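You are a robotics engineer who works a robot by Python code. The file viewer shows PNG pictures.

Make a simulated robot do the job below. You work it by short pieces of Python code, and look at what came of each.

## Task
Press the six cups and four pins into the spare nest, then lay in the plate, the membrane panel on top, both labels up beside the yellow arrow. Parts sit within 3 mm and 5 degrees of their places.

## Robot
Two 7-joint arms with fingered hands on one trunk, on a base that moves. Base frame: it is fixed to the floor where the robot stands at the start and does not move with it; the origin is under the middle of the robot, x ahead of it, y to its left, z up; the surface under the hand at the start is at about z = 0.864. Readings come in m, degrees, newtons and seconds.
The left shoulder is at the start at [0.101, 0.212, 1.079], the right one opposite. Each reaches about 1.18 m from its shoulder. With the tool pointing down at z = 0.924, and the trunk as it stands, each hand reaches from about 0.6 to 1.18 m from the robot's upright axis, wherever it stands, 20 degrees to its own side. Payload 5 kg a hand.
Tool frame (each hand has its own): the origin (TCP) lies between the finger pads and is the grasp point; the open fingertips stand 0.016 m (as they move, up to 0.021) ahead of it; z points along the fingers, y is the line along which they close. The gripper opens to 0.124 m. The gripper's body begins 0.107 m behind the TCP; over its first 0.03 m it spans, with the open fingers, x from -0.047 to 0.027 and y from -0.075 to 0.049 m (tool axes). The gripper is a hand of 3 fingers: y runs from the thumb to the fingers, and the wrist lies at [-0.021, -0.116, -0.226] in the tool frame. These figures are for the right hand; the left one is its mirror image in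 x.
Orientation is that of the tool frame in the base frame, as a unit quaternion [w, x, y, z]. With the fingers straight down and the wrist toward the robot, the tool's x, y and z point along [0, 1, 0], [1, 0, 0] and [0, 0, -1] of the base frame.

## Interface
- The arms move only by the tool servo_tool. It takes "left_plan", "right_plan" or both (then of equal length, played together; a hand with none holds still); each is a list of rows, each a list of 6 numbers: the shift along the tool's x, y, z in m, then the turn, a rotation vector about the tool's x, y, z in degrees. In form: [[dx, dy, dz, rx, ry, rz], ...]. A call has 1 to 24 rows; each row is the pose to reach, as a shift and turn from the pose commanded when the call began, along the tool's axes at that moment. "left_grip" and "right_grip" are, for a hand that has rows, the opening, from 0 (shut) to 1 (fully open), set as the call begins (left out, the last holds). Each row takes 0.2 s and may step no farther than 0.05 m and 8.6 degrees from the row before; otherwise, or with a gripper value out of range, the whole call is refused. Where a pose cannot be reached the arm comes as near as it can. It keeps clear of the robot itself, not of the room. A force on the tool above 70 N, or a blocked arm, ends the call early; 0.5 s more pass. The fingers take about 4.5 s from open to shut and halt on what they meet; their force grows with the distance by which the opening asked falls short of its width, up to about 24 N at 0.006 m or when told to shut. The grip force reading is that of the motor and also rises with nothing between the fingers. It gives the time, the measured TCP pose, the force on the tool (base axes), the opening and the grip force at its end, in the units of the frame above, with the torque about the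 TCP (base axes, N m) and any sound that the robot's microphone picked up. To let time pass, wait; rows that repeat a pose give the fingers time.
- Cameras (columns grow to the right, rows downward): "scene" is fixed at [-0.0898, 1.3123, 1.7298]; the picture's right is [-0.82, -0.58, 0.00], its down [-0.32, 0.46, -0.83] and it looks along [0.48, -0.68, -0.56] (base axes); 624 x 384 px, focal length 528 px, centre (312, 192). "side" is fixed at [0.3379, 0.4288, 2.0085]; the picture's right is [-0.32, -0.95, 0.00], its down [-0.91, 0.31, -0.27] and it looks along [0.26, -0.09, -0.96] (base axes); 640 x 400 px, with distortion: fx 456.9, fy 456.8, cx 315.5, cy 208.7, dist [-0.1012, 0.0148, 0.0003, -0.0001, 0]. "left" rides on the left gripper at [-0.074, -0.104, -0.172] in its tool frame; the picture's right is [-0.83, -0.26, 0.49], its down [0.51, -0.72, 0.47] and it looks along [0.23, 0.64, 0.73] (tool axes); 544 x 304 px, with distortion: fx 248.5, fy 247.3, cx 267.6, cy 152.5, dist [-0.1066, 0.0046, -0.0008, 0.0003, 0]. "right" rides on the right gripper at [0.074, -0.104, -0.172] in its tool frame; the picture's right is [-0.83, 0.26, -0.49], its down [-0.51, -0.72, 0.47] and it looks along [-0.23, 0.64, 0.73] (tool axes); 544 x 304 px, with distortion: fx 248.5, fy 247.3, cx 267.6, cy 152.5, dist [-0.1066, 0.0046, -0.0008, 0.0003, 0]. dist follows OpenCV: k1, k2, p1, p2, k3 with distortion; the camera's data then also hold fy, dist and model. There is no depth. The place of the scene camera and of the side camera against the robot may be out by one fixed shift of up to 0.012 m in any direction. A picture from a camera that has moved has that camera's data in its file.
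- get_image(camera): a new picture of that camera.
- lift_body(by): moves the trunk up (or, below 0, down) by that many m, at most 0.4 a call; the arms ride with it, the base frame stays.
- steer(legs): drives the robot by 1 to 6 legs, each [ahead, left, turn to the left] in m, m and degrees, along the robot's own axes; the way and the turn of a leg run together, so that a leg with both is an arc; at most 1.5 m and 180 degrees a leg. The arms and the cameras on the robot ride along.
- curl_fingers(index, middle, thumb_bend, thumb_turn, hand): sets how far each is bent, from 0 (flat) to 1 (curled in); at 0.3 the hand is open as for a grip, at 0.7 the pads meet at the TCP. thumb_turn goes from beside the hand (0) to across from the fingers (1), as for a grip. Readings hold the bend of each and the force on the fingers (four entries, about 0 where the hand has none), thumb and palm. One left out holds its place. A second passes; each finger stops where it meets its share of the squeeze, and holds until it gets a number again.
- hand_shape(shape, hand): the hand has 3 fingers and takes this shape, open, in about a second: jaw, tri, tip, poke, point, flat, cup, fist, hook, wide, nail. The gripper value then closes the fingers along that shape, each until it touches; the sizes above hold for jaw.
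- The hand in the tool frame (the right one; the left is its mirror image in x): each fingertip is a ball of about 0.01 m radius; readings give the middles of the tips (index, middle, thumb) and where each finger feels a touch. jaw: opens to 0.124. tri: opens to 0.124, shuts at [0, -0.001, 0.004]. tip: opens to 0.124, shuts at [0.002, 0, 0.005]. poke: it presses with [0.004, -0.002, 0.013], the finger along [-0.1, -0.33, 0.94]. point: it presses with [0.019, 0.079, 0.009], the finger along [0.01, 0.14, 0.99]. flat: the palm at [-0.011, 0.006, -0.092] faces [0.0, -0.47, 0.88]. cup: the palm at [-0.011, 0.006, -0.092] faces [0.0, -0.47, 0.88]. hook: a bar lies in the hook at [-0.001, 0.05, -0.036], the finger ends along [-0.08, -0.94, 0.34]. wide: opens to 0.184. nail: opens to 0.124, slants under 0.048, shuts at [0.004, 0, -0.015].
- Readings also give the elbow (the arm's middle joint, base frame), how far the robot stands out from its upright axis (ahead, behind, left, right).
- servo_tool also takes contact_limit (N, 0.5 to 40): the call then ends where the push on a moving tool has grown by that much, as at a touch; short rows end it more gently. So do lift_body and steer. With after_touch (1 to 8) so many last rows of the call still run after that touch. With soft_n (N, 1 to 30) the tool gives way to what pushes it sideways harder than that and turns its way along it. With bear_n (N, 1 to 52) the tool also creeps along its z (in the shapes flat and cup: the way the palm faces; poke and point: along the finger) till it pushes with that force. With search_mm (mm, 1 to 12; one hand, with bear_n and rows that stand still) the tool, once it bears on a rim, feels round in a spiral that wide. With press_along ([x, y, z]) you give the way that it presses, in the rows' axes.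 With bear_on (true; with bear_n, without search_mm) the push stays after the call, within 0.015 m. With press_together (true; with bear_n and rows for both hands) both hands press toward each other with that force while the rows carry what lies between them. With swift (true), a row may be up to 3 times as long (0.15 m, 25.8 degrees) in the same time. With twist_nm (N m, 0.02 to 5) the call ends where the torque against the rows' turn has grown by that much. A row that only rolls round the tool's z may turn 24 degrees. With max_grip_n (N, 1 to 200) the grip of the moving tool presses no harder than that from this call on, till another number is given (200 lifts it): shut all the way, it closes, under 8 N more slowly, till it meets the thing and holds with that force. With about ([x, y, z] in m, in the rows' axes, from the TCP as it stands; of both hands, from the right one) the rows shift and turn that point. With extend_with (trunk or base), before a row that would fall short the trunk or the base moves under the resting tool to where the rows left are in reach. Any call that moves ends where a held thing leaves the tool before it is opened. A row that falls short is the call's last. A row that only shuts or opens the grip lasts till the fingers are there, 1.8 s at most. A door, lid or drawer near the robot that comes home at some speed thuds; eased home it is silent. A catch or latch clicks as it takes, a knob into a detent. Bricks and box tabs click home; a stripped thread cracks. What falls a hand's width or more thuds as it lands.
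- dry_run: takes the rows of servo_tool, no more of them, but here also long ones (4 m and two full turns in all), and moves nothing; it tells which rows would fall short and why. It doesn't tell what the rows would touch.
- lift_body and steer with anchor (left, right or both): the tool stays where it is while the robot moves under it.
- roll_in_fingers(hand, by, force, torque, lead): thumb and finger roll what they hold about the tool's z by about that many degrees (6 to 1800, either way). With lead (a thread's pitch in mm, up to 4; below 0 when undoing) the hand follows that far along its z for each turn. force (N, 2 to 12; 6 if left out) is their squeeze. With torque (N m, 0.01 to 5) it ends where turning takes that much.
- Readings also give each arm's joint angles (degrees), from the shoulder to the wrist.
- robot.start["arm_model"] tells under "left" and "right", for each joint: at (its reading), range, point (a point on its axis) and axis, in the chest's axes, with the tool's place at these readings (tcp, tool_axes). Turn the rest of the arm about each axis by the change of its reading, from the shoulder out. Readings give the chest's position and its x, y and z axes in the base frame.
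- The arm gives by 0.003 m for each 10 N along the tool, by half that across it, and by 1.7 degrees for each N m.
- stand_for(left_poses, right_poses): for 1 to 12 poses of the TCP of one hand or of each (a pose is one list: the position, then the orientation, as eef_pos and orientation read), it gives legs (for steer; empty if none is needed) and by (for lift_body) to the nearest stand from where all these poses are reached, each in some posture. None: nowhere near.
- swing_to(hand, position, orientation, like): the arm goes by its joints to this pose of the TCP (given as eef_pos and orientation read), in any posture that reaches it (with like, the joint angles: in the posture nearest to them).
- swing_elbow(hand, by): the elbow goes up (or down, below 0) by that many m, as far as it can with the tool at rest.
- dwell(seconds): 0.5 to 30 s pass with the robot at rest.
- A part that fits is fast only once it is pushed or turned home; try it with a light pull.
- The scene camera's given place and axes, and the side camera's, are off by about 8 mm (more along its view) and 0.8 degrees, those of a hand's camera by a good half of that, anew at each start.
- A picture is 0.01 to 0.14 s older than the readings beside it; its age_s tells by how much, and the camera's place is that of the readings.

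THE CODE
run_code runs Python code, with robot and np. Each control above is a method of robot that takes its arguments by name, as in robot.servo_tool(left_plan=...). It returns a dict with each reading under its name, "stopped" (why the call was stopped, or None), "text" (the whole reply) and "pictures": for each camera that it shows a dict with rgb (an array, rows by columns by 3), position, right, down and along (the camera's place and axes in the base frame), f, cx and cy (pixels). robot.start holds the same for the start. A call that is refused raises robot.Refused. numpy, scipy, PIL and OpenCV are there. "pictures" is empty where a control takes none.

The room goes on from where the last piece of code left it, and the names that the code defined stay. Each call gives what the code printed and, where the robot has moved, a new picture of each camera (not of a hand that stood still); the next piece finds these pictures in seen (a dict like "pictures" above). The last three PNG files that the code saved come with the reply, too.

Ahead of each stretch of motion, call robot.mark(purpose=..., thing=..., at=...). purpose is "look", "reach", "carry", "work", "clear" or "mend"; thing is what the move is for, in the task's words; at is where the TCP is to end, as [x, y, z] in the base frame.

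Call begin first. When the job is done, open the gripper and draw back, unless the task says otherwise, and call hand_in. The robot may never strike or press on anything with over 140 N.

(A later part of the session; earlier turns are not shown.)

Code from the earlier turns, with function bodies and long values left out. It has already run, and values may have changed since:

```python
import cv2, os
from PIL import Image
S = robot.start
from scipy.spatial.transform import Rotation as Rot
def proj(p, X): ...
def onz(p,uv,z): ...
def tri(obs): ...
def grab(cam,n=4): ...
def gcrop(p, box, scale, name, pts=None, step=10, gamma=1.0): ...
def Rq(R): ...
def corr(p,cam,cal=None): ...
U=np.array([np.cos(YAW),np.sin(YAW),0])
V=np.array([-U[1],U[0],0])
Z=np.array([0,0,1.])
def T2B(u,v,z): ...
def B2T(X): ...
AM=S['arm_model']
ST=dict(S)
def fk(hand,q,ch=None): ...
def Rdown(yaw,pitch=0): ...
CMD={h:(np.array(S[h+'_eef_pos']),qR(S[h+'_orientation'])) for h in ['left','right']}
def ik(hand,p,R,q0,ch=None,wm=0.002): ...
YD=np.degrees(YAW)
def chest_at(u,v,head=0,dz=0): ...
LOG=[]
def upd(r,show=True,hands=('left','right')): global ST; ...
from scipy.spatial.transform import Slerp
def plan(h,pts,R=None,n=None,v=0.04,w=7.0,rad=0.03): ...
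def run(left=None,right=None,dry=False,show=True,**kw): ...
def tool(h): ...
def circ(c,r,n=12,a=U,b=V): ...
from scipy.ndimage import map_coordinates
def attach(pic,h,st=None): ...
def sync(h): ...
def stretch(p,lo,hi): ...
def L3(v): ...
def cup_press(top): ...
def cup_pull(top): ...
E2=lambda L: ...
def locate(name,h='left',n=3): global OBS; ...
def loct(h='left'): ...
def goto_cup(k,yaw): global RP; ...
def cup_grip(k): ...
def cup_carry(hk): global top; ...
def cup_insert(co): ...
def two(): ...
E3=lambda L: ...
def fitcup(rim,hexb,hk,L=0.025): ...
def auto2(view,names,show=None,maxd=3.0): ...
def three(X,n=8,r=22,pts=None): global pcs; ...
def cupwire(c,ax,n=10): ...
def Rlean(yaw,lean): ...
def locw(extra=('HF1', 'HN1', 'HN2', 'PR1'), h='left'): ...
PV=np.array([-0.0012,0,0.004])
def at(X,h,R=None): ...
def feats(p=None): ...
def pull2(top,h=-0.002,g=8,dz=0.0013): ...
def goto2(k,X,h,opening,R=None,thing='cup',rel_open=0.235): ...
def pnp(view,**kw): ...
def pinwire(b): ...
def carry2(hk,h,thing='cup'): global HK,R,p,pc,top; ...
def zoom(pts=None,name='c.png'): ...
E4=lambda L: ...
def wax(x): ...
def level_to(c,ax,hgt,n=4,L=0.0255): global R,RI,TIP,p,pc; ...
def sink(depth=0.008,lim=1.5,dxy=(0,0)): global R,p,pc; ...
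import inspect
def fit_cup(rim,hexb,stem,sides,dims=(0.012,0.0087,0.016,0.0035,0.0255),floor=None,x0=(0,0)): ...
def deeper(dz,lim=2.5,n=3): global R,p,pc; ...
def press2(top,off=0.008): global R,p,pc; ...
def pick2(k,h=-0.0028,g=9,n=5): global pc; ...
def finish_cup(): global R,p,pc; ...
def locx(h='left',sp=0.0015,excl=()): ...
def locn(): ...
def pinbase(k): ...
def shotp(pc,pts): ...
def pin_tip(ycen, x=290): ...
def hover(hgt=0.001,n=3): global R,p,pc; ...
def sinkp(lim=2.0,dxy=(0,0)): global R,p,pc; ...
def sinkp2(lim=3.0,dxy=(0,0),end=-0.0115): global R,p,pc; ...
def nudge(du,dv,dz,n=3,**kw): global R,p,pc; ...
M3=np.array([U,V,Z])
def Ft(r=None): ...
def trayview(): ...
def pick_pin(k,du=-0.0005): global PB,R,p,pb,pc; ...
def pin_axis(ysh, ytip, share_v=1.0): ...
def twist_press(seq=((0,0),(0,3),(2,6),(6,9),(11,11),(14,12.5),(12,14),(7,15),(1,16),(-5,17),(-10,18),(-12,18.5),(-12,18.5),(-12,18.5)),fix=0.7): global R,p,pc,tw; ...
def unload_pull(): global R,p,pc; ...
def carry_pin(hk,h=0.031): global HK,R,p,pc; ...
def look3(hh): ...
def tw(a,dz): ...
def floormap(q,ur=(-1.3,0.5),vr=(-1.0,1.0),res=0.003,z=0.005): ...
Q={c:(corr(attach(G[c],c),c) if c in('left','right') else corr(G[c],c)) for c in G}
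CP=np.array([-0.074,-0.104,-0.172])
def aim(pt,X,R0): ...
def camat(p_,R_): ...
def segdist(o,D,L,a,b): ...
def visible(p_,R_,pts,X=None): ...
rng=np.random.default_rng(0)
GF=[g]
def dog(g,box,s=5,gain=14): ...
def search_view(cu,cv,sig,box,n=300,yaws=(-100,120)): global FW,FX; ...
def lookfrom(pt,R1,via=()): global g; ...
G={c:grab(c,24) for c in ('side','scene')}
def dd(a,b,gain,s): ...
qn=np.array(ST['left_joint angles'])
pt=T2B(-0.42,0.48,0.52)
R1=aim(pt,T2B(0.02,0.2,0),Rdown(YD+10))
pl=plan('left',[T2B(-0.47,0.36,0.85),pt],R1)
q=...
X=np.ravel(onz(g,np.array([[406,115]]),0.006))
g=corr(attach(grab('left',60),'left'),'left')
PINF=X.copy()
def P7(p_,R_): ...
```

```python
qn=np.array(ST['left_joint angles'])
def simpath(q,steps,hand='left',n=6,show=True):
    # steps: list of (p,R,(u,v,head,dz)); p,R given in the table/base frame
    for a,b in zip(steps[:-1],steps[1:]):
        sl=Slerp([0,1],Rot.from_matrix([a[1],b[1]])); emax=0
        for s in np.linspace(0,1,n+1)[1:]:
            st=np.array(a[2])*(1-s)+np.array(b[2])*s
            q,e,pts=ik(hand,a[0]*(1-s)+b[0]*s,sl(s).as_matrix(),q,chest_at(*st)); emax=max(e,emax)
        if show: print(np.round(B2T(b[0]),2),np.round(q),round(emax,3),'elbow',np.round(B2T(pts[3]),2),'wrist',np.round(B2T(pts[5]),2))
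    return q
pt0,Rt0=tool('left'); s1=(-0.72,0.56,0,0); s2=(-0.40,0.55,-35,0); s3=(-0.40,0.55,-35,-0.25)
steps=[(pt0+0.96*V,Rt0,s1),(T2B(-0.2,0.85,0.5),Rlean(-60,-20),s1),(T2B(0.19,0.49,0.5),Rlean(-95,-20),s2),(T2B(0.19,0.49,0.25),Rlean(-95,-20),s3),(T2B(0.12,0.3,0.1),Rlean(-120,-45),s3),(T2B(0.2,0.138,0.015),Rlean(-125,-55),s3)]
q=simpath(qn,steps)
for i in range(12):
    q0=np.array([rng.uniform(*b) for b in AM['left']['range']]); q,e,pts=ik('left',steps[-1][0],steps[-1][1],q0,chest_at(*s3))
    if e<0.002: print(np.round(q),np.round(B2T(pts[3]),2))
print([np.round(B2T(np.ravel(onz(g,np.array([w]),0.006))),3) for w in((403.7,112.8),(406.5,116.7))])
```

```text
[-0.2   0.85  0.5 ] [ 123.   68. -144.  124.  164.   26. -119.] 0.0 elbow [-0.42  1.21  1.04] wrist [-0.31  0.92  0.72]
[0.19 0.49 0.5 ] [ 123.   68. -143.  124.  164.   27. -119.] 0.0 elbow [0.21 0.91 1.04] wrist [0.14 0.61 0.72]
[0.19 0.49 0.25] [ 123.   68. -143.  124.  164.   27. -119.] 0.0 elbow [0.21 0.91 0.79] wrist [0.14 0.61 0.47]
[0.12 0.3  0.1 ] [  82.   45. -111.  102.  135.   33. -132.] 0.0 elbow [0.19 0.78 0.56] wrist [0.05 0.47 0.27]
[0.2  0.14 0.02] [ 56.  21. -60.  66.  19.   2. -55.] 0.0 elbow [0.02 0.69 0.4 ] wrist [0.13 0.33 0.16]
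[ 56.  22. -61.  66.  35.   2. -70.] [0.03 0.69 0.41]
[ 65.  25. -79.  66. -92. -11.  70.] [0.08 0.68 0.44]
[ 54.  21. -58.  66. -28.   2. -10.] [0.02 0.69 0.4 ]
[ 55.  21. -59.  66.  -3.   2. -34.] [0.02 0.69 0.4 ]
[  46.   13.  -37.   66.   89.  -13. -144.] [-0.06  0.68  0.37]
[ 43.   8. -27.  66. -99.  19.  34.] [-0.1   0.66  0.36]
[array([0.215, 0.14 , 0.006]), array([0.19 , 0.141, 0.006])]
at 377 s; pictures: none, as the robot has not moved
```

```python
s0=(-0.72,-0.40,0,0); s1=(-0.72,0.32,0,0); s2=(-0.52,0.32,0,0); s3=(-0.52,0.32,0,-0.25)
Ra=Rlean(-20,-10)@Rot.from_euler('x',-10,degrees=True).as_matrix()
steps=[(pt0,Rt0,s0),(T2B(-0.2,0.47,0.52),Ra,s0),(T2B(-0.2,0.47,0.52),Ra,s1),(T2B(0.0,0.47,0.52),Ra,s2),(T2B(0.0,0.47,0.27),Ra,s3),(T2B(0.12,0.3,0.1),Rlean(-120,-45),s3),(T2B(0.2,0.138,0.015),Rlean(-125,-55),s3)]
q=simpath(qn,steps)
print(proj(camat(T2B(0.0,0.47,0.27),Ra),PINF),proj(camat(T2B(0.12,0.3,0.1),Rlean(-120,-45)),PINF))
sd=corr(G['side'],'side'); sc=corr(G['scene'],'scene'); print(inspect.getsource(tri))
print('disc centre',B2T(tri([sd,sc],[(572,363),(519,38)])[0] if isinstance(tri([sd,sc],[(572,363),(519,38)]),tuple) else tri([sd,sc],[(572,363),(519,38)])))
```

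```text
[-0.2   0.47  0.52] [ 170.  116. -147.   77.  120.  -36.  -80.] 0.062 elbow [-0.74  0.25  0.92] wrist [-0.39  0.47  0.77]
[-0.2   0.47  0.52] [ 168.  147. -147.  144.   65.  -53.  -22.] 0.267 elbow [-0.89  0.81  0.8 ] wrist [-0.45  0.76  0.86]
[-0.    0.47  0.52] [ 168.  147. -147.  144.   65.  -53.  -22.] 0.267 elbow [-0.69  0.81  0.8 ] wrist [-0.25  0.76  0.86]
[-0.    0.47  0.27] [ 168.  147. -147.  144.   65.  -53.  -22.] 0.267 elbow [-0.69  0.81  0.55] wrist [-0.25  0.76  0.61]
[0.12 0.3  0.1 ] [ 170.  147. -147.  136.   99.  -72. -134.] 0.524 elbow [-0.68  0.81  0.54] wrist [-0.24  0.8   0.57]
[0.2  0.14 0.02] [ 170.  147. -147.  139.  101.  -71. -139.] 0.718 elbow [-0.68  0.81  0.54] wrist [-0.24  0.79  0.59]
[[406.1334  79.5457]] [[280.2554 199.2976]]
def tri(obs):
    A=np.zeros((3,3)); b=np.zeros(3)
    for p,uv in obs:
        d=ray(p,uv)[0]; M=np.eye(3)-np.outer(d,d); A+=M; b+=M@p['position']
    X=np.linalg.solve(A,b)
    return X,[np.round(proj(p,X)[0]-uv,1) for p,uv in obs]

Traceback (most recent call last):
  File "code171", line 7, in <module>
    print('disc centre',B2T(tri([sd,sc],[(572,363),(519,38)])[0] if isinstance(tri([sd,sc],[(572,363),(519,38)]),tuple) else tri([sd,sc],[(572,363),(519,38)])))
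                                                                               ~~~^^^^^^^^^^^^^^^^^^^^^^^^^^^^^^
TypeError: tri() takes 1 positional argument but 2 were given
at 377 s; pictures: none, as the robot has not moved
```

```python
print('disc centre',B2T(tri([(sd,np.array([572,363])),(sc,np.array([519,38]))])[0]))
tgt=T2B(-0.2,0.47,0.52); sols=[]
for i in range(25):
    q0=np.array([rng.uniform(*b) for b in AM['left']['range']]); q,e,pts=ik('left',tgt,Ra,q0,chest_at(*s1))
    if e<0.002 and not any(np.abs(q-s).max()<8 for s in sols):
        sols.append(q); path=[B2T(fk('left',qn+(q-qn)*s,chest_at(*s1))[0]) for s in (0.25,0.5,0.75)]
        print(np.round(q),'elbow',np.round(B2T(pts[3]),2),np.round(path,2).tolist())
```

```text
disc centre [-0.5311 -0.395   1.3385]
[-61. 137.  37. 131. -12. -72. 108.] elbow [-0.26  0.84  1.  ] [[-0.59, 1.3, 0.78], [-0.38, 1.28, 0.97], [-0.09, 0.99, 0.76]]
[ 19.  29. -22. 131.  -2. -59.  15.] elbow [-0.71  0.75  0.66] [[-0.24, 1.14, 0.64], [-0.11, 0.85, 0.54], [-0.14, 0.53, 0.48]]
[ 30.  44. -38. 131.  -6. -60.  37.] elbow [-0.63  0.85  0.72] [[-0.29, 1.16, 0.63], [-0.17, 0.95, 0.55], [-0.16, 0.65, 0.47]]
[  91.   57. -109.  131.  -12.  -67.   83.] elbow [-0.39  0.91  0.9 ] [[-0.34, 1.12, 0.56], [-0.27, 1.01, 0.54], [-0.19, 0.8, 0.49]]
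[ 37.  49. -46. 131.  -8. -61.  45.] elbow [-0.59  0.88  0.75] [[-0.31, 1.16, 0.62], [-0.19, 0.98, 0.56], [-0.17, 0.69, 0.47]]
at 377 s; pictures: none, as the robot has not moved
```

```python
like=np.array([37,49,-46,131,-8,-61,45.])
q=simpath(like,steps[2:])
def based(r):
    upd(r,False); x=r['robot x, y, heading']; print('t',r['time_s'],r['stopped'],'base',B2T([x[0],x[1],0])[:2],x[2]-YD,'chest',B2T(r['chest position']),np.round(r['chest axes'][0],2),r['trunk travel left (down, up)'],r.get('heard'))
    for h in('left','right'): sync(h); print(' ',h,B2T(r[h+'_eef_pos']),r[h+'_joint angles'],'elbow',np.round(B2T(r[h+'_elbow']),2),r[h+'_force'])
    return r
robot.mark(purpose='mend',thing='dropped pin',at=L3(tgt))
r=based(robot.steer(legs=[[0,0.72,0]]))
if not r['stopped']:
    r=based(robot.swing_to(hand='left',position=L3(tgt),orientation=[float(x) for x in Rq(Ra)],like=[float(x) for x in like]))
    g=corr(attach(grab('left',30),'left'),'left'); GF.append(g); uv=proj(g,PINF)[0].astype(int); print(uv)
    Image.fromarray(gcrop(stretch(g,40,190),(uv[0]-30,uv[1]-25,uv[0]+30,uv[1]+25),16,None)).save('a.png')
```

```text
[-0.    0.47  0.52] [ 24.  37. -29. 131.  -4. -59.  26.] 0.0 elbow [-0.48  0.81  0.69] wrist [-0.15  0.51  0.72]
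[-0.    0.47  0.27] [ 24.  37. -29. 131.  -4. -59.  26.] 0.0 elbow [-0.48  0.81  0.44] wrist [-0.15  0.51  0.47]
[0.12 0.3  0.1 ] [  55.   30.  -55.   84.   86.  -35. -126.] 0.0 elbow [-0.26  0.74  0.43] wrist [0.05 0.47 0.27]
[0.2  0.14 0.02] [  60.   -0.  -39.   42.   95.  -42. -170.] 0.0 elbow [-0.21  0.51  0.4 ] wrist [0.13 0.33 0.16]
t 383.2 None base [-0.7298  0.3103] 0.8467336117093858 chest [-0.6443  0.3095  1.0866] [ 0.75  0.28 -0.6 ] [-0.263, 0.3] None
  left [-0.4345  1.1951  0.5195] [154.9, 125.8, -138.8, 73.5, 137.6, -34.8, -71.7] elbow [-0.85  0.92  0.93] [-0.1, 0.3, 0.3]
  right [-0.1113 -0.0778  1.1206] [146.2, 73.5, -73.3, 122.7, 76.7, -108.1, 71.0] elbow [-0.47 -0.35  1.14] [0.5, -0.6, 0.5]
t 390.5 None base [-0.7298  0.3103] 0.8467336117093858 chest [-0.6442  0.31    1.0861] [ 0.75  0.28 -0.6 ] [-0.263, 0.3] None
  left [-0.1997  0.4696  0.5209] [38.5, 50.4, -46.8, 130.6, -5.5, -59.8, 44.3] elbow [-0.6   0.88  0.75] [-0.8, -0.6, 0.1]
  right [-0.1114 -0.0772  1.121 ] [147.2, 73.6, -74.4, 122.6, 76.9, -107.8, 71.0] elbow [-0.47 -0.35  1.14] [-0.1, 0.5, -1.0]
[380 121]
at 390 s; pictures: scene, right, left, side, a.png
```

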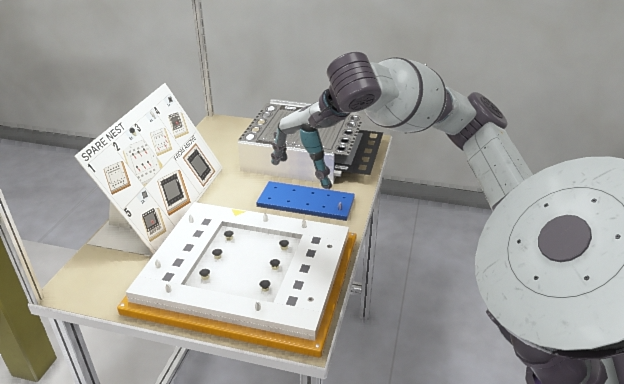

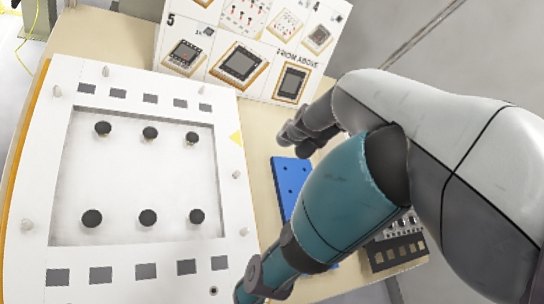

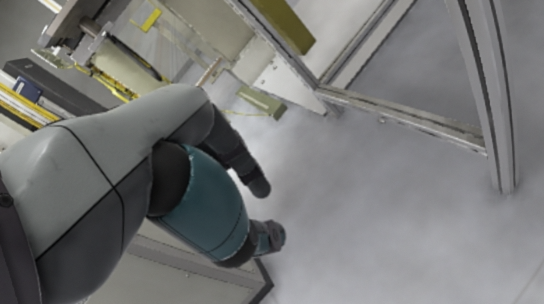

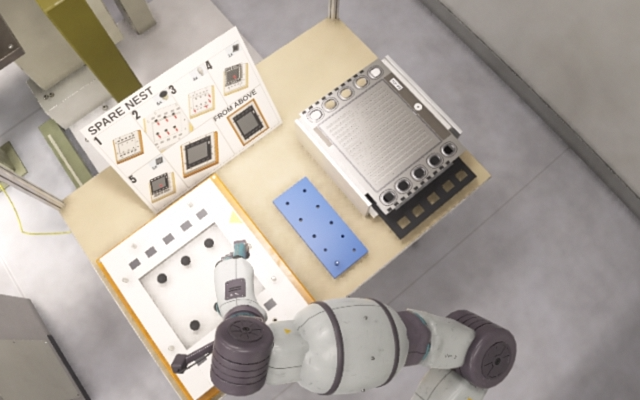

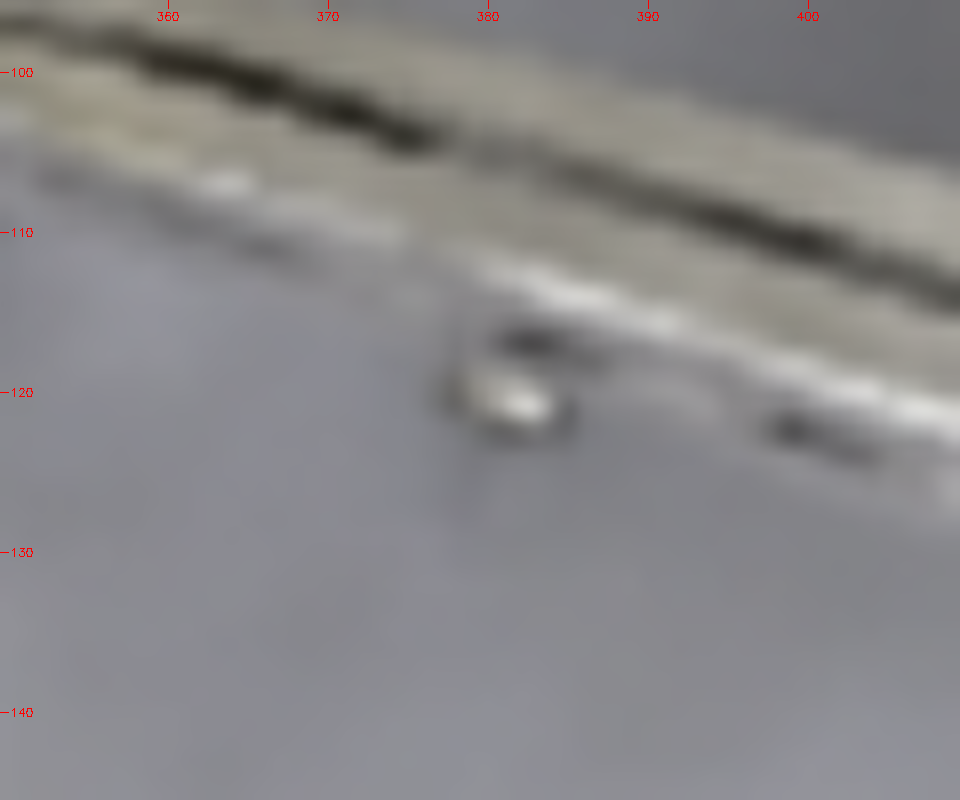

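```python
qr=np.array(ST['right_joint angles']); pr,Rr=tool('right'); s1=(-0.73,0.31,0.85,0)
q=simpath(qr,[(pr,Rr,s1),(pr+0.24*U,Rr,(-0.49,0.31,0.85,0)),(pr+0.24*U,Rr,(-0.49,0.31,0.85,-0.25))],'right')
q=simpath(qr,[(pr,Rr,s1),(T2B(-0.42,-0.42,1.3),Rdown(YD-60),s1)],'right')
q=simpath(qr,[(pr,Rr,s1),(T2B(-0.3,-0.3,1.35),Rdown(YD-50,20),s1)],'right')
X,e=tri([(GF[2],np.array([405.3,115.0])),(g,np.array([381.3,120.5]))]); print(B2T(X),e)
```

```text
[ 0.13 -0.08  1.12] [ 140.   73.  -67.  123.   76. -109.   71.] 0.0 elbow [-0.22 -0.35  1.13] wrist [ 0.02 -0.04  1.35]
[ 0.13 -0.08  1.12] [ 170.   60.  -79.   97.   83. -115.   58.] 0.016 elbow [-0.19 -0.29  1.02] wrist [ 0.02 -0.05  1.33]
[-0.42 -0.42  1.3 ] [ 93. 131. -22. 102.  95. -98.  45.] 0.006 elbow [-0.86 -0.27  1.27] wrist [-0.5  -0.33  1.53]
[-0.3  -0.3   1.35] [ 83. 126.  -3. 115.  85. -91.  58.] 0.027 elbow [-0.8  -0.29  1.3 ] wrist [-0.44 -0.17  1.52]
[0.1782 0.1458 0.0285] [array([ 0.6, -0.7]), array([-0.2,  1. ])]
at 390 s; pictures: none, as the robot has not moved
```

```python
print('cabinet corner',B2T(np.ravel(onz(g,np.array([[273,286]]),0))),'leg',B2T(np.ravel(onz(g,np.array([[503,193]]),0))),'rear leg',B2T(np.ravel(onz(g,np.array([[337,118]]),0))))
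pl0,Rl0=tool('left'); ql=np.array(ST['left_joint angles'])
def ride(p_,R_,a,b):
    ca,Ra_=chest_at(*a); cb,Rb_=chest_at(*b); Q_=Rb_@Ra_.T; return cb+Q_@(p_-ca),Q_@R_
for s2 in((-0.45,0.42,-20,0),(-0.42,0.40,-28,0)):
    s3=s2[:3]+(-0.25,); print(s2)
    a=ride(pr,Rr,s1,s2); simpath(qr,[(*a,s2),(a[0]-0.03*Z,a[1],s3)],'right')
    a=ride(pl0,Rl0,s1,s2); b=ride(pl0,Rl0,s1,s3)
    simpath(ql,[(*a,s2),(*b,s3),(T2B(0.12,0.3,0.1),Rlean(-120,-45),s3),(T2B(0.2,0.138,0.015),Rlean(-125,-55),s3)])
    simpath(ql,[(*b,s3),(T2B(0.18,0.3,0.1),Rlean(0,45),s3),(T2B(0.2,0.138,0.015),Rlean(0,55),s3)])
```

```text
cabinet corner [0.1152 0.7789 0.    ] leg [-0.2061  0.1881  0.    ] rear leg [0.3898 0.1816 0.    ]
(-0.45, 0.42, -20, 0)
[-0.01 -0.16  1.09] [ 170.   61.  -81.  101.   84. -115.   60.] 0.009 elbow [-0.39 -0.26  1.01] wrist [-0.1  -0.09  1.31]
[0.1  0.38 0.27] [ 27.  39. -31. 130.  -2. -58.  27.] 0.0 elbow [-0.22  0.87  0.45] wrist [-0.02  0.47  0.47]
[0.12 0.3  0.1 ] [ 53.  45. -68.  98.  42.  -9. -67.] 0.0 elbow [-0.06  0.84  0.49] wrist [0.05 0.47 0.27]
[0.2  0.14 0.02] [ 59.  20. -63.  63. -48.  13.   7.] 0.0 elbow [-0.06  0.65  0.41] wrist [0.13 0.33 0.16]
[0.18 0.3  0.1 ] [ 30.  25. -27.  92.  13. -20.  67.] 0.0 elbow [-0.24  0.77  0.39] wrist [0.06 0.47 0.24]
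[0.2  0.14 0.02] [ 44.   9. -35.  61.  44.   0.  37.] 0.0 elbow [-0.18  0.61  0.36] wrist [0.08 0.33 0.13]
(-0.42, 0.4, -28, 0)
[-0.07 -0.24  1.09] [ 170.   61.  -81.  101.   84. -115.   60.] 0.009 elbow [-0.46 -0.28  1.01] wrist [-0.15 -0.16  1.31]
[0.12 0.28 0.27] [ 27.  39. -31. 130.  -2. -58.  27.] 0.0 elbow [-0.13  0.81  0.45] wrist [0.01 0.39 0.47]
[0.12 0.3  0.1 ] [ 38.  51. -55. 103.  22.  -7. -49.] 0.0 elbow [-0.04  0.84  0.5 ] wrist [0.05 0.47 0.27]
[0.2  0.14 0.02] [ 50.  29. -56.  73. -42.   9.   2.] 0.0 elbow [-0.03  0.66  0.41] wrist [0.13 0.33 0.16]
[0.18 0.3  0.1 ] [ 18.  25. -15.  98.  12. -18.  67.] 0.0 elbow [-0.23  0.76  0.4 ] wrist [0.06 0.47 0.24]
[0.2  0.14 0.02] [ 34.  12. -24.  70.  31.  -1.  47.] 0.0 elbow [-0.18  0.61  0.36] wrist [0.08 0.33 0.13]
at 390 s; pictures: none, as the robot has not moved
```

```python
def stand():
    x=ST['robot x, y, heading']; b=B2T([x[0],x[1],0]); return (b[0],b[1],x[2]-YD,ST['chest position'][2]-1.0908)
def arc_to(u,v,head):
    s=stand(); th=np.radians(head-s[2]); d=Rot.from_euler('z',-np.radians(s[2])-th/2).apply([u-s[0],v-s[1],0])/np.sinc(th/2/np.pi)
    return [float(d[0]),float(d[1]),float(np.degrees(th))]
robot.mark(purpose='mend',thing='dropped pin',at=L3(T2B(0.1,0.38,0.27)))
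run(None,plan('right',[CMD['right'][0]+0.13*Z]))
r=based(robot.steer(legs=[arc_to(-0.46,0.42,-20)]))
if not r['stopped']:
    r=based(robot.lift_body(by=-0.2))
    g=corr(attach(grab('left',30),'left'),'left'); GF.append(g); uv=proj(g,PINF)[0].astype(int); print(uv)
    Image.fromarray(gcrop(stretch(g,40,190),(uv[0]-30,uv[1]-25,uv[0]+30,uv[1]+25),16,None)).save('a.png')
```

```text
t 391.9 stopped None
  right T [-0.1122 -0.078   1.2504] err mm [-0.5 -1.  -0.6] rot [ 0.   -0.    0.16] F [0.6, -0.4, 0.1] w 0.1238 g 0.0
   right joints allow a turn about the tool's z of : [0.0, -140.0]
t 394.3 None base [-0.4538  0.4169] -20.753266388290616 chest [-0.3726  0.384   1.0867] [ 0.8  -0.01 -0.6 ] [-0.264, 0.3] None
  left [0.0986 0.3722 0.5198] [38.5, 50.4, -46.8, 130.5, -5.6, -59.7, 44.4] elbow [-0.13  0.9   0.75] [0.8, 0.0, 0.0]
  right [-0.019  -0.1696  1.2502] [161.3, 65.9, -77.1, 110.4, 82.2, -115.2, 65.6] elbow [-0.41 -0.28  1.21] [0.8, 0.6, 0.7]
t 397.2 None base [-0.4536  0.417 ] -20.753266388290616 chest [-0.3169  0.3636  0.8761] [ 0.68 -0.01 -0.73] [-0.064, 0.5] None
  left [0.0992 0.3724 0.3201] [24.9, 35.2, -23.4, 137.0, -4.4, -58.6, 20.6] elbow [-0.25  0.85  0.48] [-0.3, -0.4, 0.4]
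  right [ 0.0299 -0.1869  0.9917] [169.6, 67.4, -79.6, 112.3, 84.7, -115.4, 66.7] elbow [-0.36 -0.3   0.98] [0.7, 0.0, -0.4]
[379 150]
at 397 s; pictures: scene, right, left, side, a.png
```

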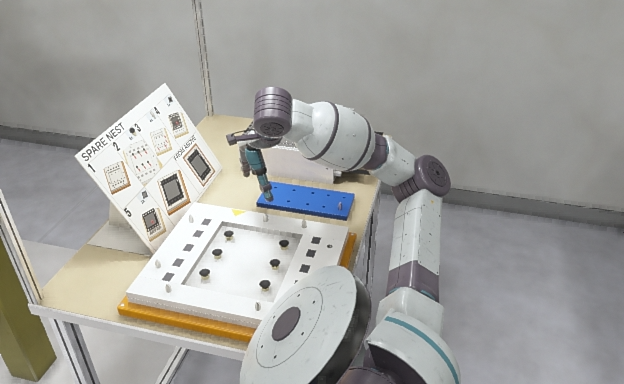

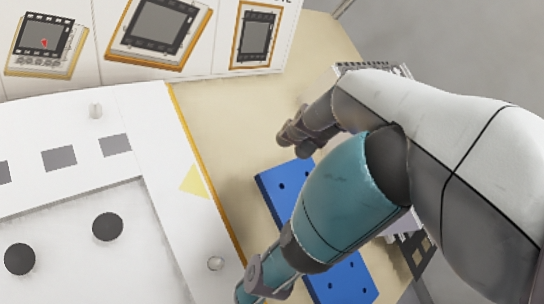

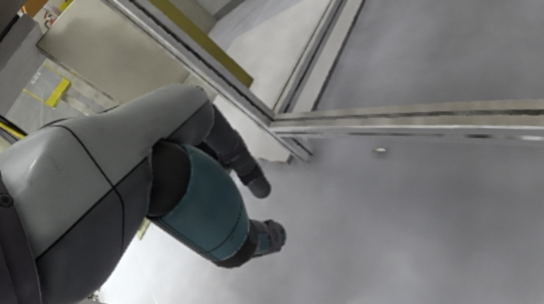

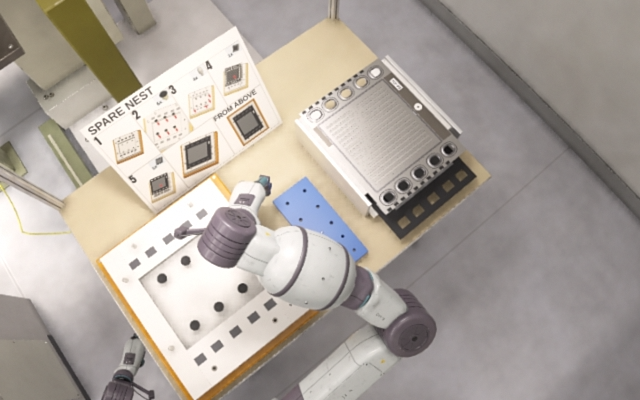

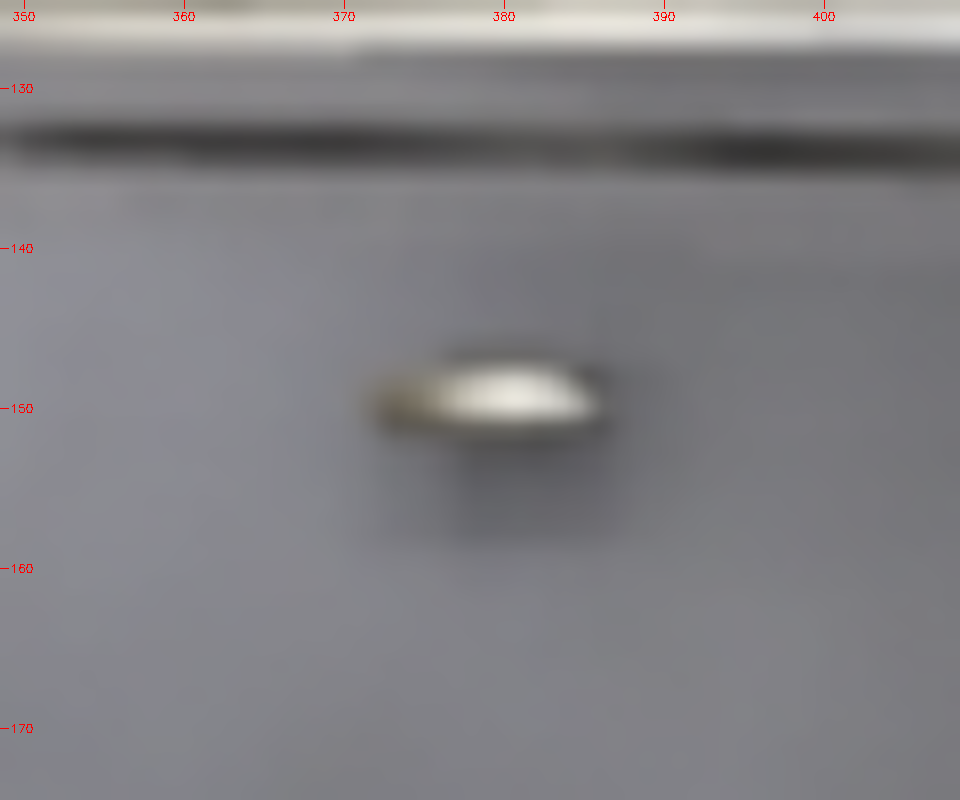

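```python
for w in((371,150.2),(380,149.6),(386.8,150)): print(B2T(np.ravel(onz(g,np.array([w]),0.006))))
print('cams',[np.round(B2T(x['position']),3) for x in GF[2:]])
# profiles across the rail, as floor-plane v, in three views
import matplotlib; matplotlib.use('Agg'); import matplotlib.pyplot as plt
fig,axs=plt.subplots(3,1,figsize=(14,9))
for a_,q in zip(axs,GF[2:]):
    vs=np.arange(0.02,0.18,0.0005); pr_=[]
    for u in np.arange(0.08,0.34,0.01):
        w=proj(q,np.array([T2B(u,v,0) for v in vs])); pr_.append(map_coordinates(q['rgbf'].mean(2),[w[:,1],w[:,0]],order=3))
    a_.plot(vs,np.mean(pr_,0)); a_.set_xticks(np.arange(0.02,0.18,0.01)); a_.grid()
plt.savefig('b.png',dpi=80); plt.close()
Image.fromarray(cv2.resize(g['rgb'],None,fx=3,fy=3,interpolation=cv2.INTER_CUBIC)).save('a.png')
```

```text
[0.2199 0.1386 0.006 ]
[0.1995 0.1356 0.006 ]
[0.1841 0.1355 0.006 ]
cams [array([-0.542,  0.403,  0.676]), array([-0.357,  0.422,  0.658]), array([-0.064,  0.385,  0.458])]
Traceback (most recent call last):
  File "code177", line 4, in <module>
    import matplotlib; matplotlib.use('Agg'); import matplotlib.pyplot as plt
    ^^^^^^^^^^^^^^^^^
ModuleNotFoundError: No module named 'matplotlib'
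at 397 s; pictures: none, as the robot has not moved
```

```python
rows=[]
for q in GF[2:]:
    vs=np.arange(0.02,0.18,0.0001); pr_=[]
    for u in np.arange(0.08,0.34,0.01):
        w=proj(q,T2B(u,0,0)+vs[:,None]*V); pr_.append(map_coordinates(q['rgbf'].mean(2),[w[:,1],w[:,0]],order=3))
    m=np.mean(pr_,0); im=np.full((260,1600,3),255,np.uint8)
    for v in range(20,180,10): cv2.line(im,((v-20)*10,0),((v-20)*10,260),(200,200,200),1); cv2.putText(im,str(v),((v-20)*10+2,12),0,0.45,(255,0,0),1)
    cv2.polylines(im,[np.c_[np.arange(len(m)),259-(m-60)*2].astype(np.int32)],False,(0,0,0),1); rows.append(im)
Image.fromarray(np.vstack(rows)).save('b.png')
Image.fromarray(cv2.resize(g['rgb'],None,fx=3,fy=3,interpolation=cv2.INTER_CUBIC)).save('a.png')
```

```text
at 397 s; pictures: b.png, a.png
```

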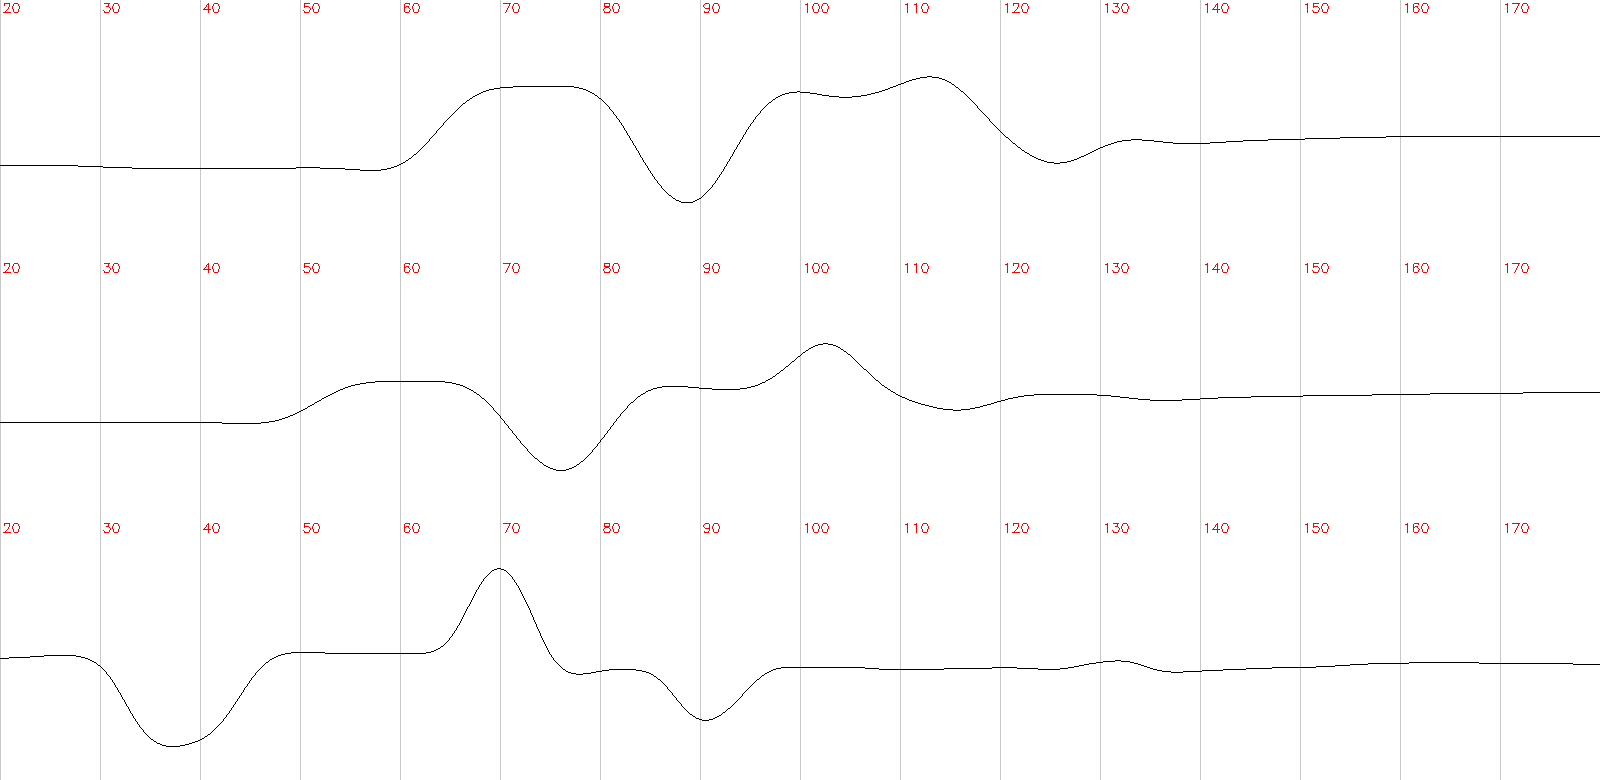

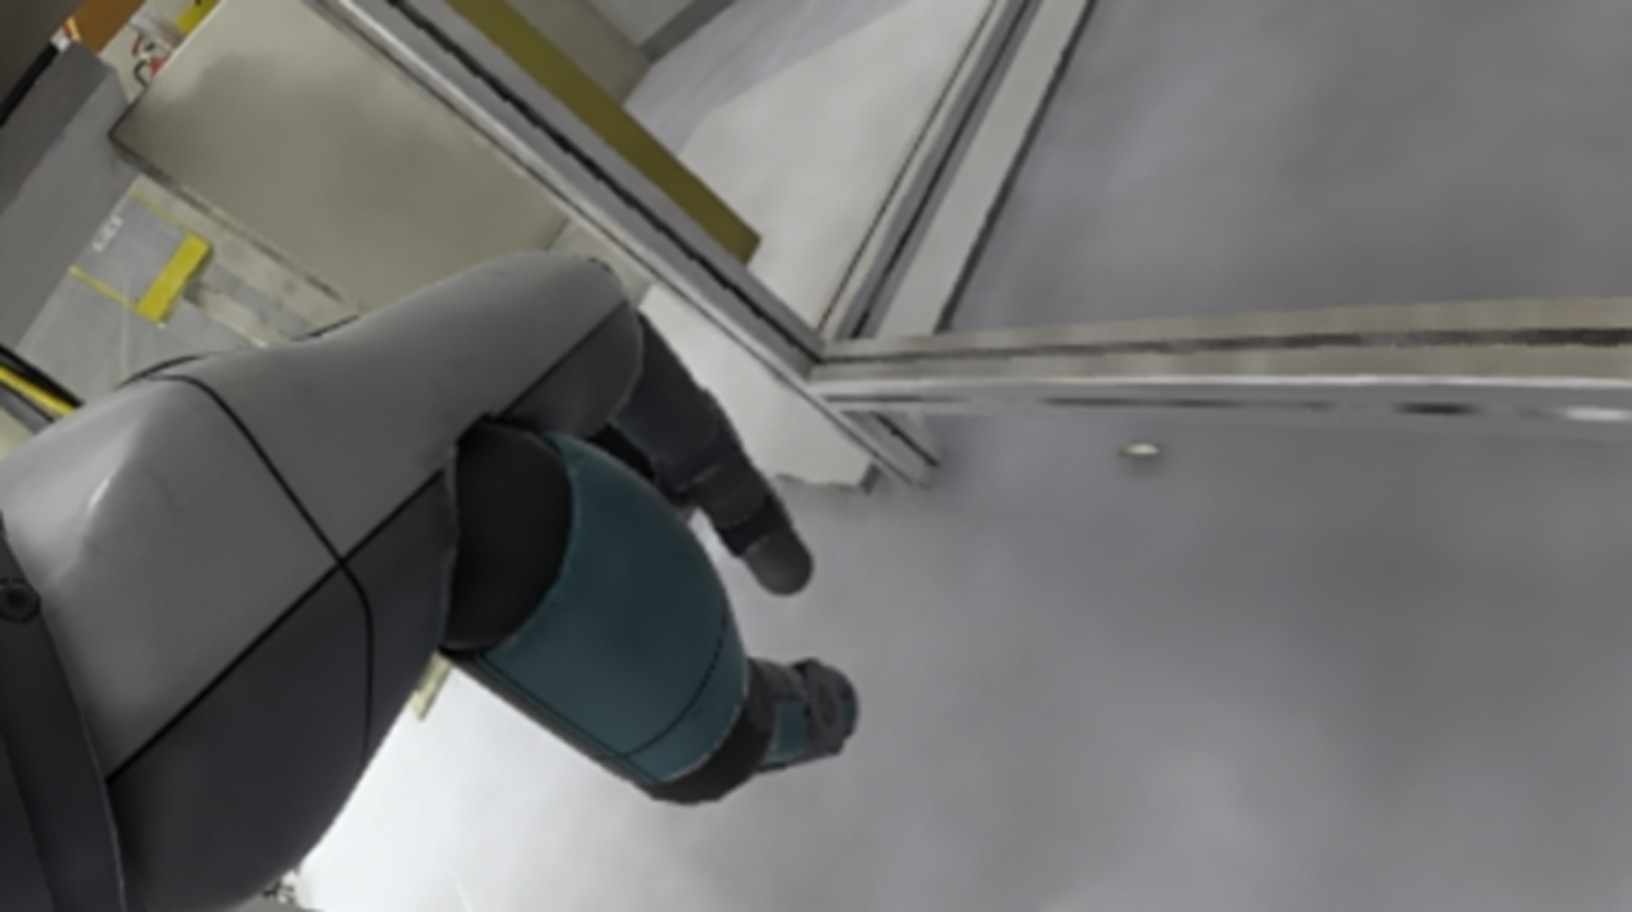

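```python
PINF=T2B(0.201,0.136,0.006); RF=Rlean(-120,-58)
def simrows(pl,h='left',every=3):
    q=np.array(ST[h+'_joint angles'])
    for i,(a_,b_) in enumerate(pl):
        q,e,pts=ik(h,a_,b_,q)
        if i%every==every-1 or i==len(pl)-1: print(np.round(B2T(a_),2),np.round(q),round(e,3),'elbow',np.round(B2T(pts[3]),2),'wrist',np.round(B2T(pts[5]),2),'cam',np.round(B2T(a_+b_@(CP*[1 if h=='left' else -1,1,1])),2))
tg=T2B(0.15,0.25,0.07)
pl=plan('left',[T2B(0.10,0.33,0.2),tg],RF); print(len(pl)); simrows(pl); run(pl,dry=True); print(proj(camat(tg,RF),PINF))
```

```text
17
[0.1  0.36 0.3 ] [ 26.  37. -27. 133.  -8. -51.  19.] 0.0 elbow [-0.24  0.86  0.49] wrist [-0.03  0.46  0.49] cam [-0.07  0.39  0.42]
[0.1  0.34 0.24] [ 28.  40. -35. 124. -17. -36.  14.] 0.0 elbow [-0.22  0.86  0.49] wrist [-0.04  0.46  0.42] cam [-0.08  0.41  0.33]
[0.11 0.32 0.18] [ 32.  39. -40. 113. -23. -20.   4.] 0.0 elbow [-0.2   0.85  0.48] wrist [-0.02  0.46  0.34] cam [-0.06  0.43  0.24]
[0.13 0.28 0.12] [ 39.  36. -44. 100. -14.  -6. -20.] 0.0 elbow [-0.17  0.81  0.46] wrist [0.01 0.45 0.27] cam [-0.02  0.43  0.17]
[0.15 0.26 0.08] [ 46.  35. -51.  89. -34.   4. -11.] 0.0 elbow [-0.12  0.78  0.45] wrist [0.04 0.44 0.22] cam [0.03 0.43 0.11]
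[0.15 0.25 0.07] [ 48.  33. -52.  86. -37.   7. -12.] 0.0 elbow [-0.12  0.77  0.45] wrist [0.05 0.44 0.21] cam [0.04 0.43 0.1 ]
every row is in reach
left fingertips at the last pose, as now bent (base frame): [[0.594, 0.912, 0.065], [0.554, 0.946, 0.111], [0.602, 0.957, 0.068]]
[[293.3105 189.5262]]
at 397 s; pictures: scene, side
```

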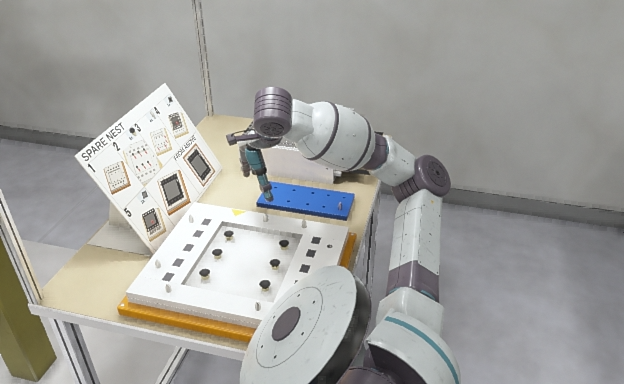

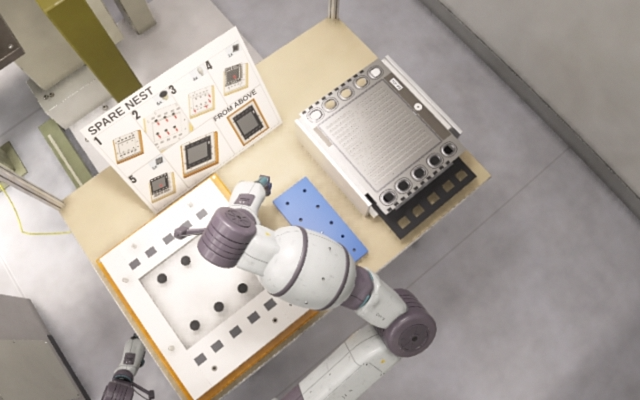

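```python
robot.mark(purpose='mend',thing='dropped pin',at=L3(PINF))
run(pl,left_grip=0.3); print(ST['left_joint angles'],B2T(ST['left_elbow']),ST['left_fingertips'])
def pinwire2(c,a):
    # c: middle of the cylinder; a: unit axis toward the cone
    e1=np.cross(a,Z+[0.01,0.02,0]); e1/=np.linalg.norm(e1); e2=np.cross(a,e1)
    return circ(c-0.006*a,0.006,8,e1,e2)+circ(c+0.006*a,0.006,8,e1,e2)+circ(c+0.016*a,0.002,4,e1,e2)+circ(c-0.018*a,0.003,4,e1,e2)
def hdir(d): return np.cos(np.radians(d))*U+np.sin(np.radians(d))*V
PA=185
def lookpin(n=12):
    global g
    g=corr(attach(grab('left',n),'left'),'left'); GF.append(g); uv=proj(g,PINF)[0].astype(int); print(uv[0]-30,uv[1]-22)
    Image.fromarray(gcrop(stretch(g,20,210),(uv[0]-30,uv[1]-22,uv[0]+30,uv[1]+23),20,None,proj(g,pinwire2(PINF,hdir(PA))),step=5)).save('a.png')
lookpin()
```

```text
t 401.0 stopped None
  left T [0.1512 0.2517 0.0714] err mm [0.5 2.  1.4] rot [ 0.46 -0.16  0.01] F [0.2, -0.2, 0.2] w 0.0345 g 0.1
   left joints allow a turn about the tool's z of : [230.0, -80.0]
[47.7, 33.8, -51.8, 86.5, -35.1, 6.4, -13.7] [-0.1163  0.7705  0.4461] [[-0.0019, 0.0275, 0.0053], [0.0137, -0.0053, -0.0579], [0.0003, -0.029, 0.0042]]
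263 165
at 401 s; pictures: scene, left, side, a.png
```

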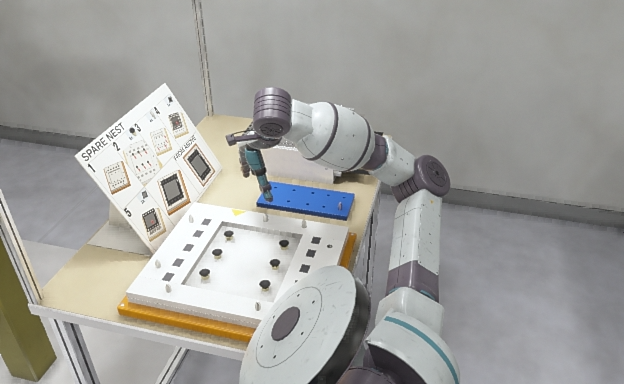

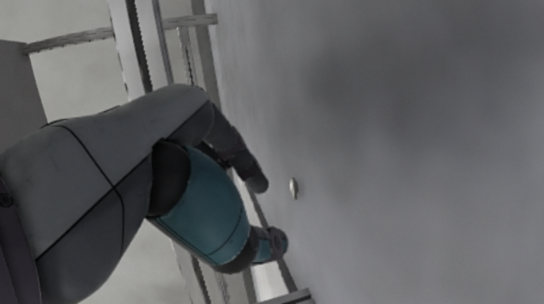

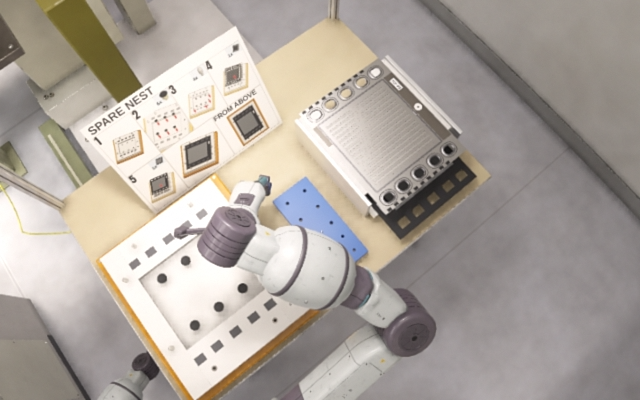

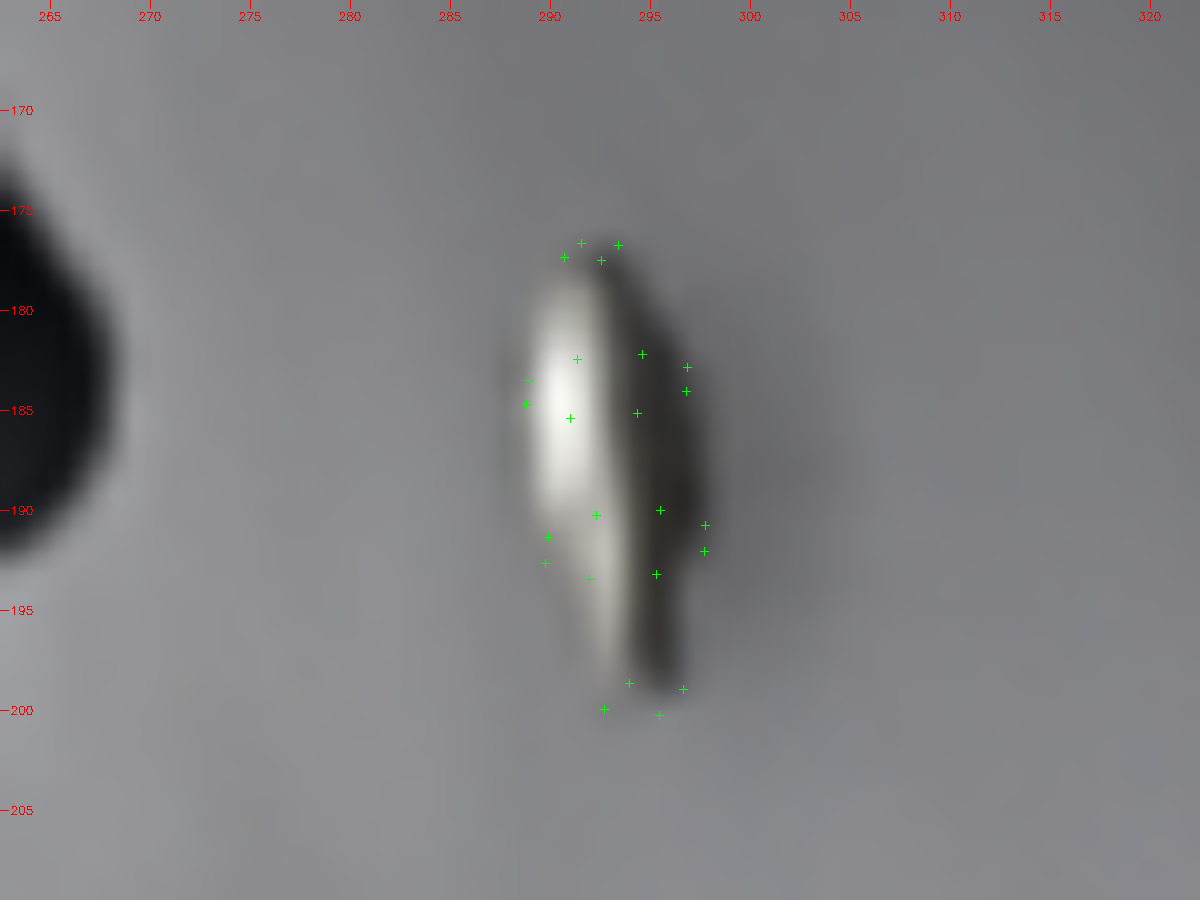

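```python
sync('left'); CMD['left']=(CMD['left'][0],RF)
run(plan('left',[at(T2B(0.15,0.23,0),0.025,RF),at(T2B(0.155,0.185,0),0.018,RF)],RF,n=4))
pl=plan('left',[at(T2B(0.165,0.137,0),0.015,RF),at(PINF,0.007,RF)],RF,n=8,rad=0.015)
if 'short' not in run(pl,dry=True)['text']:
    r=run(pl,contact_limit=4); p,R=tool('left'); print('pinch',B2T(p+R@PV),ST['left_joint angles'])
    lookpin()
```

```text
t 402.3 stopped None
  left T [0.1523 0.1891 0.0194] err mm [-1.2  2.4 -1.7] rot [ 0.5  -0.16  0.16] F [0.0, 0.4, 0.2] w 0.0345 g 0.0
   left joints allow a turn about the tool's z of : [230.0, -50.0]
every row is in reach
left fingertips at the last pose, as now bent (base frame): [[0.678, 0.816, 0.011], [0.639, 0.856, 0.055], [0.687, 0.872, 0.012]]
t 405.9 stopped None
  left T [0.2    0.1375 0.0139] err mm [ 1.3  0.6 -2.2] rot [ 0.3  -0.15  0.05] F [0.5, 0.5, -0.2] w 0.0345 g 0.2
   left joints allow a turn about the tool's z of : [230.0, -40.0]
pinch [0.2024 0.1361 0.0108] [57.2, 18.3, -52.8, 65.0, -36.4, 11.1, -15.7]
241 184
at 406 s; pictures: scene, left, side, a.png
```

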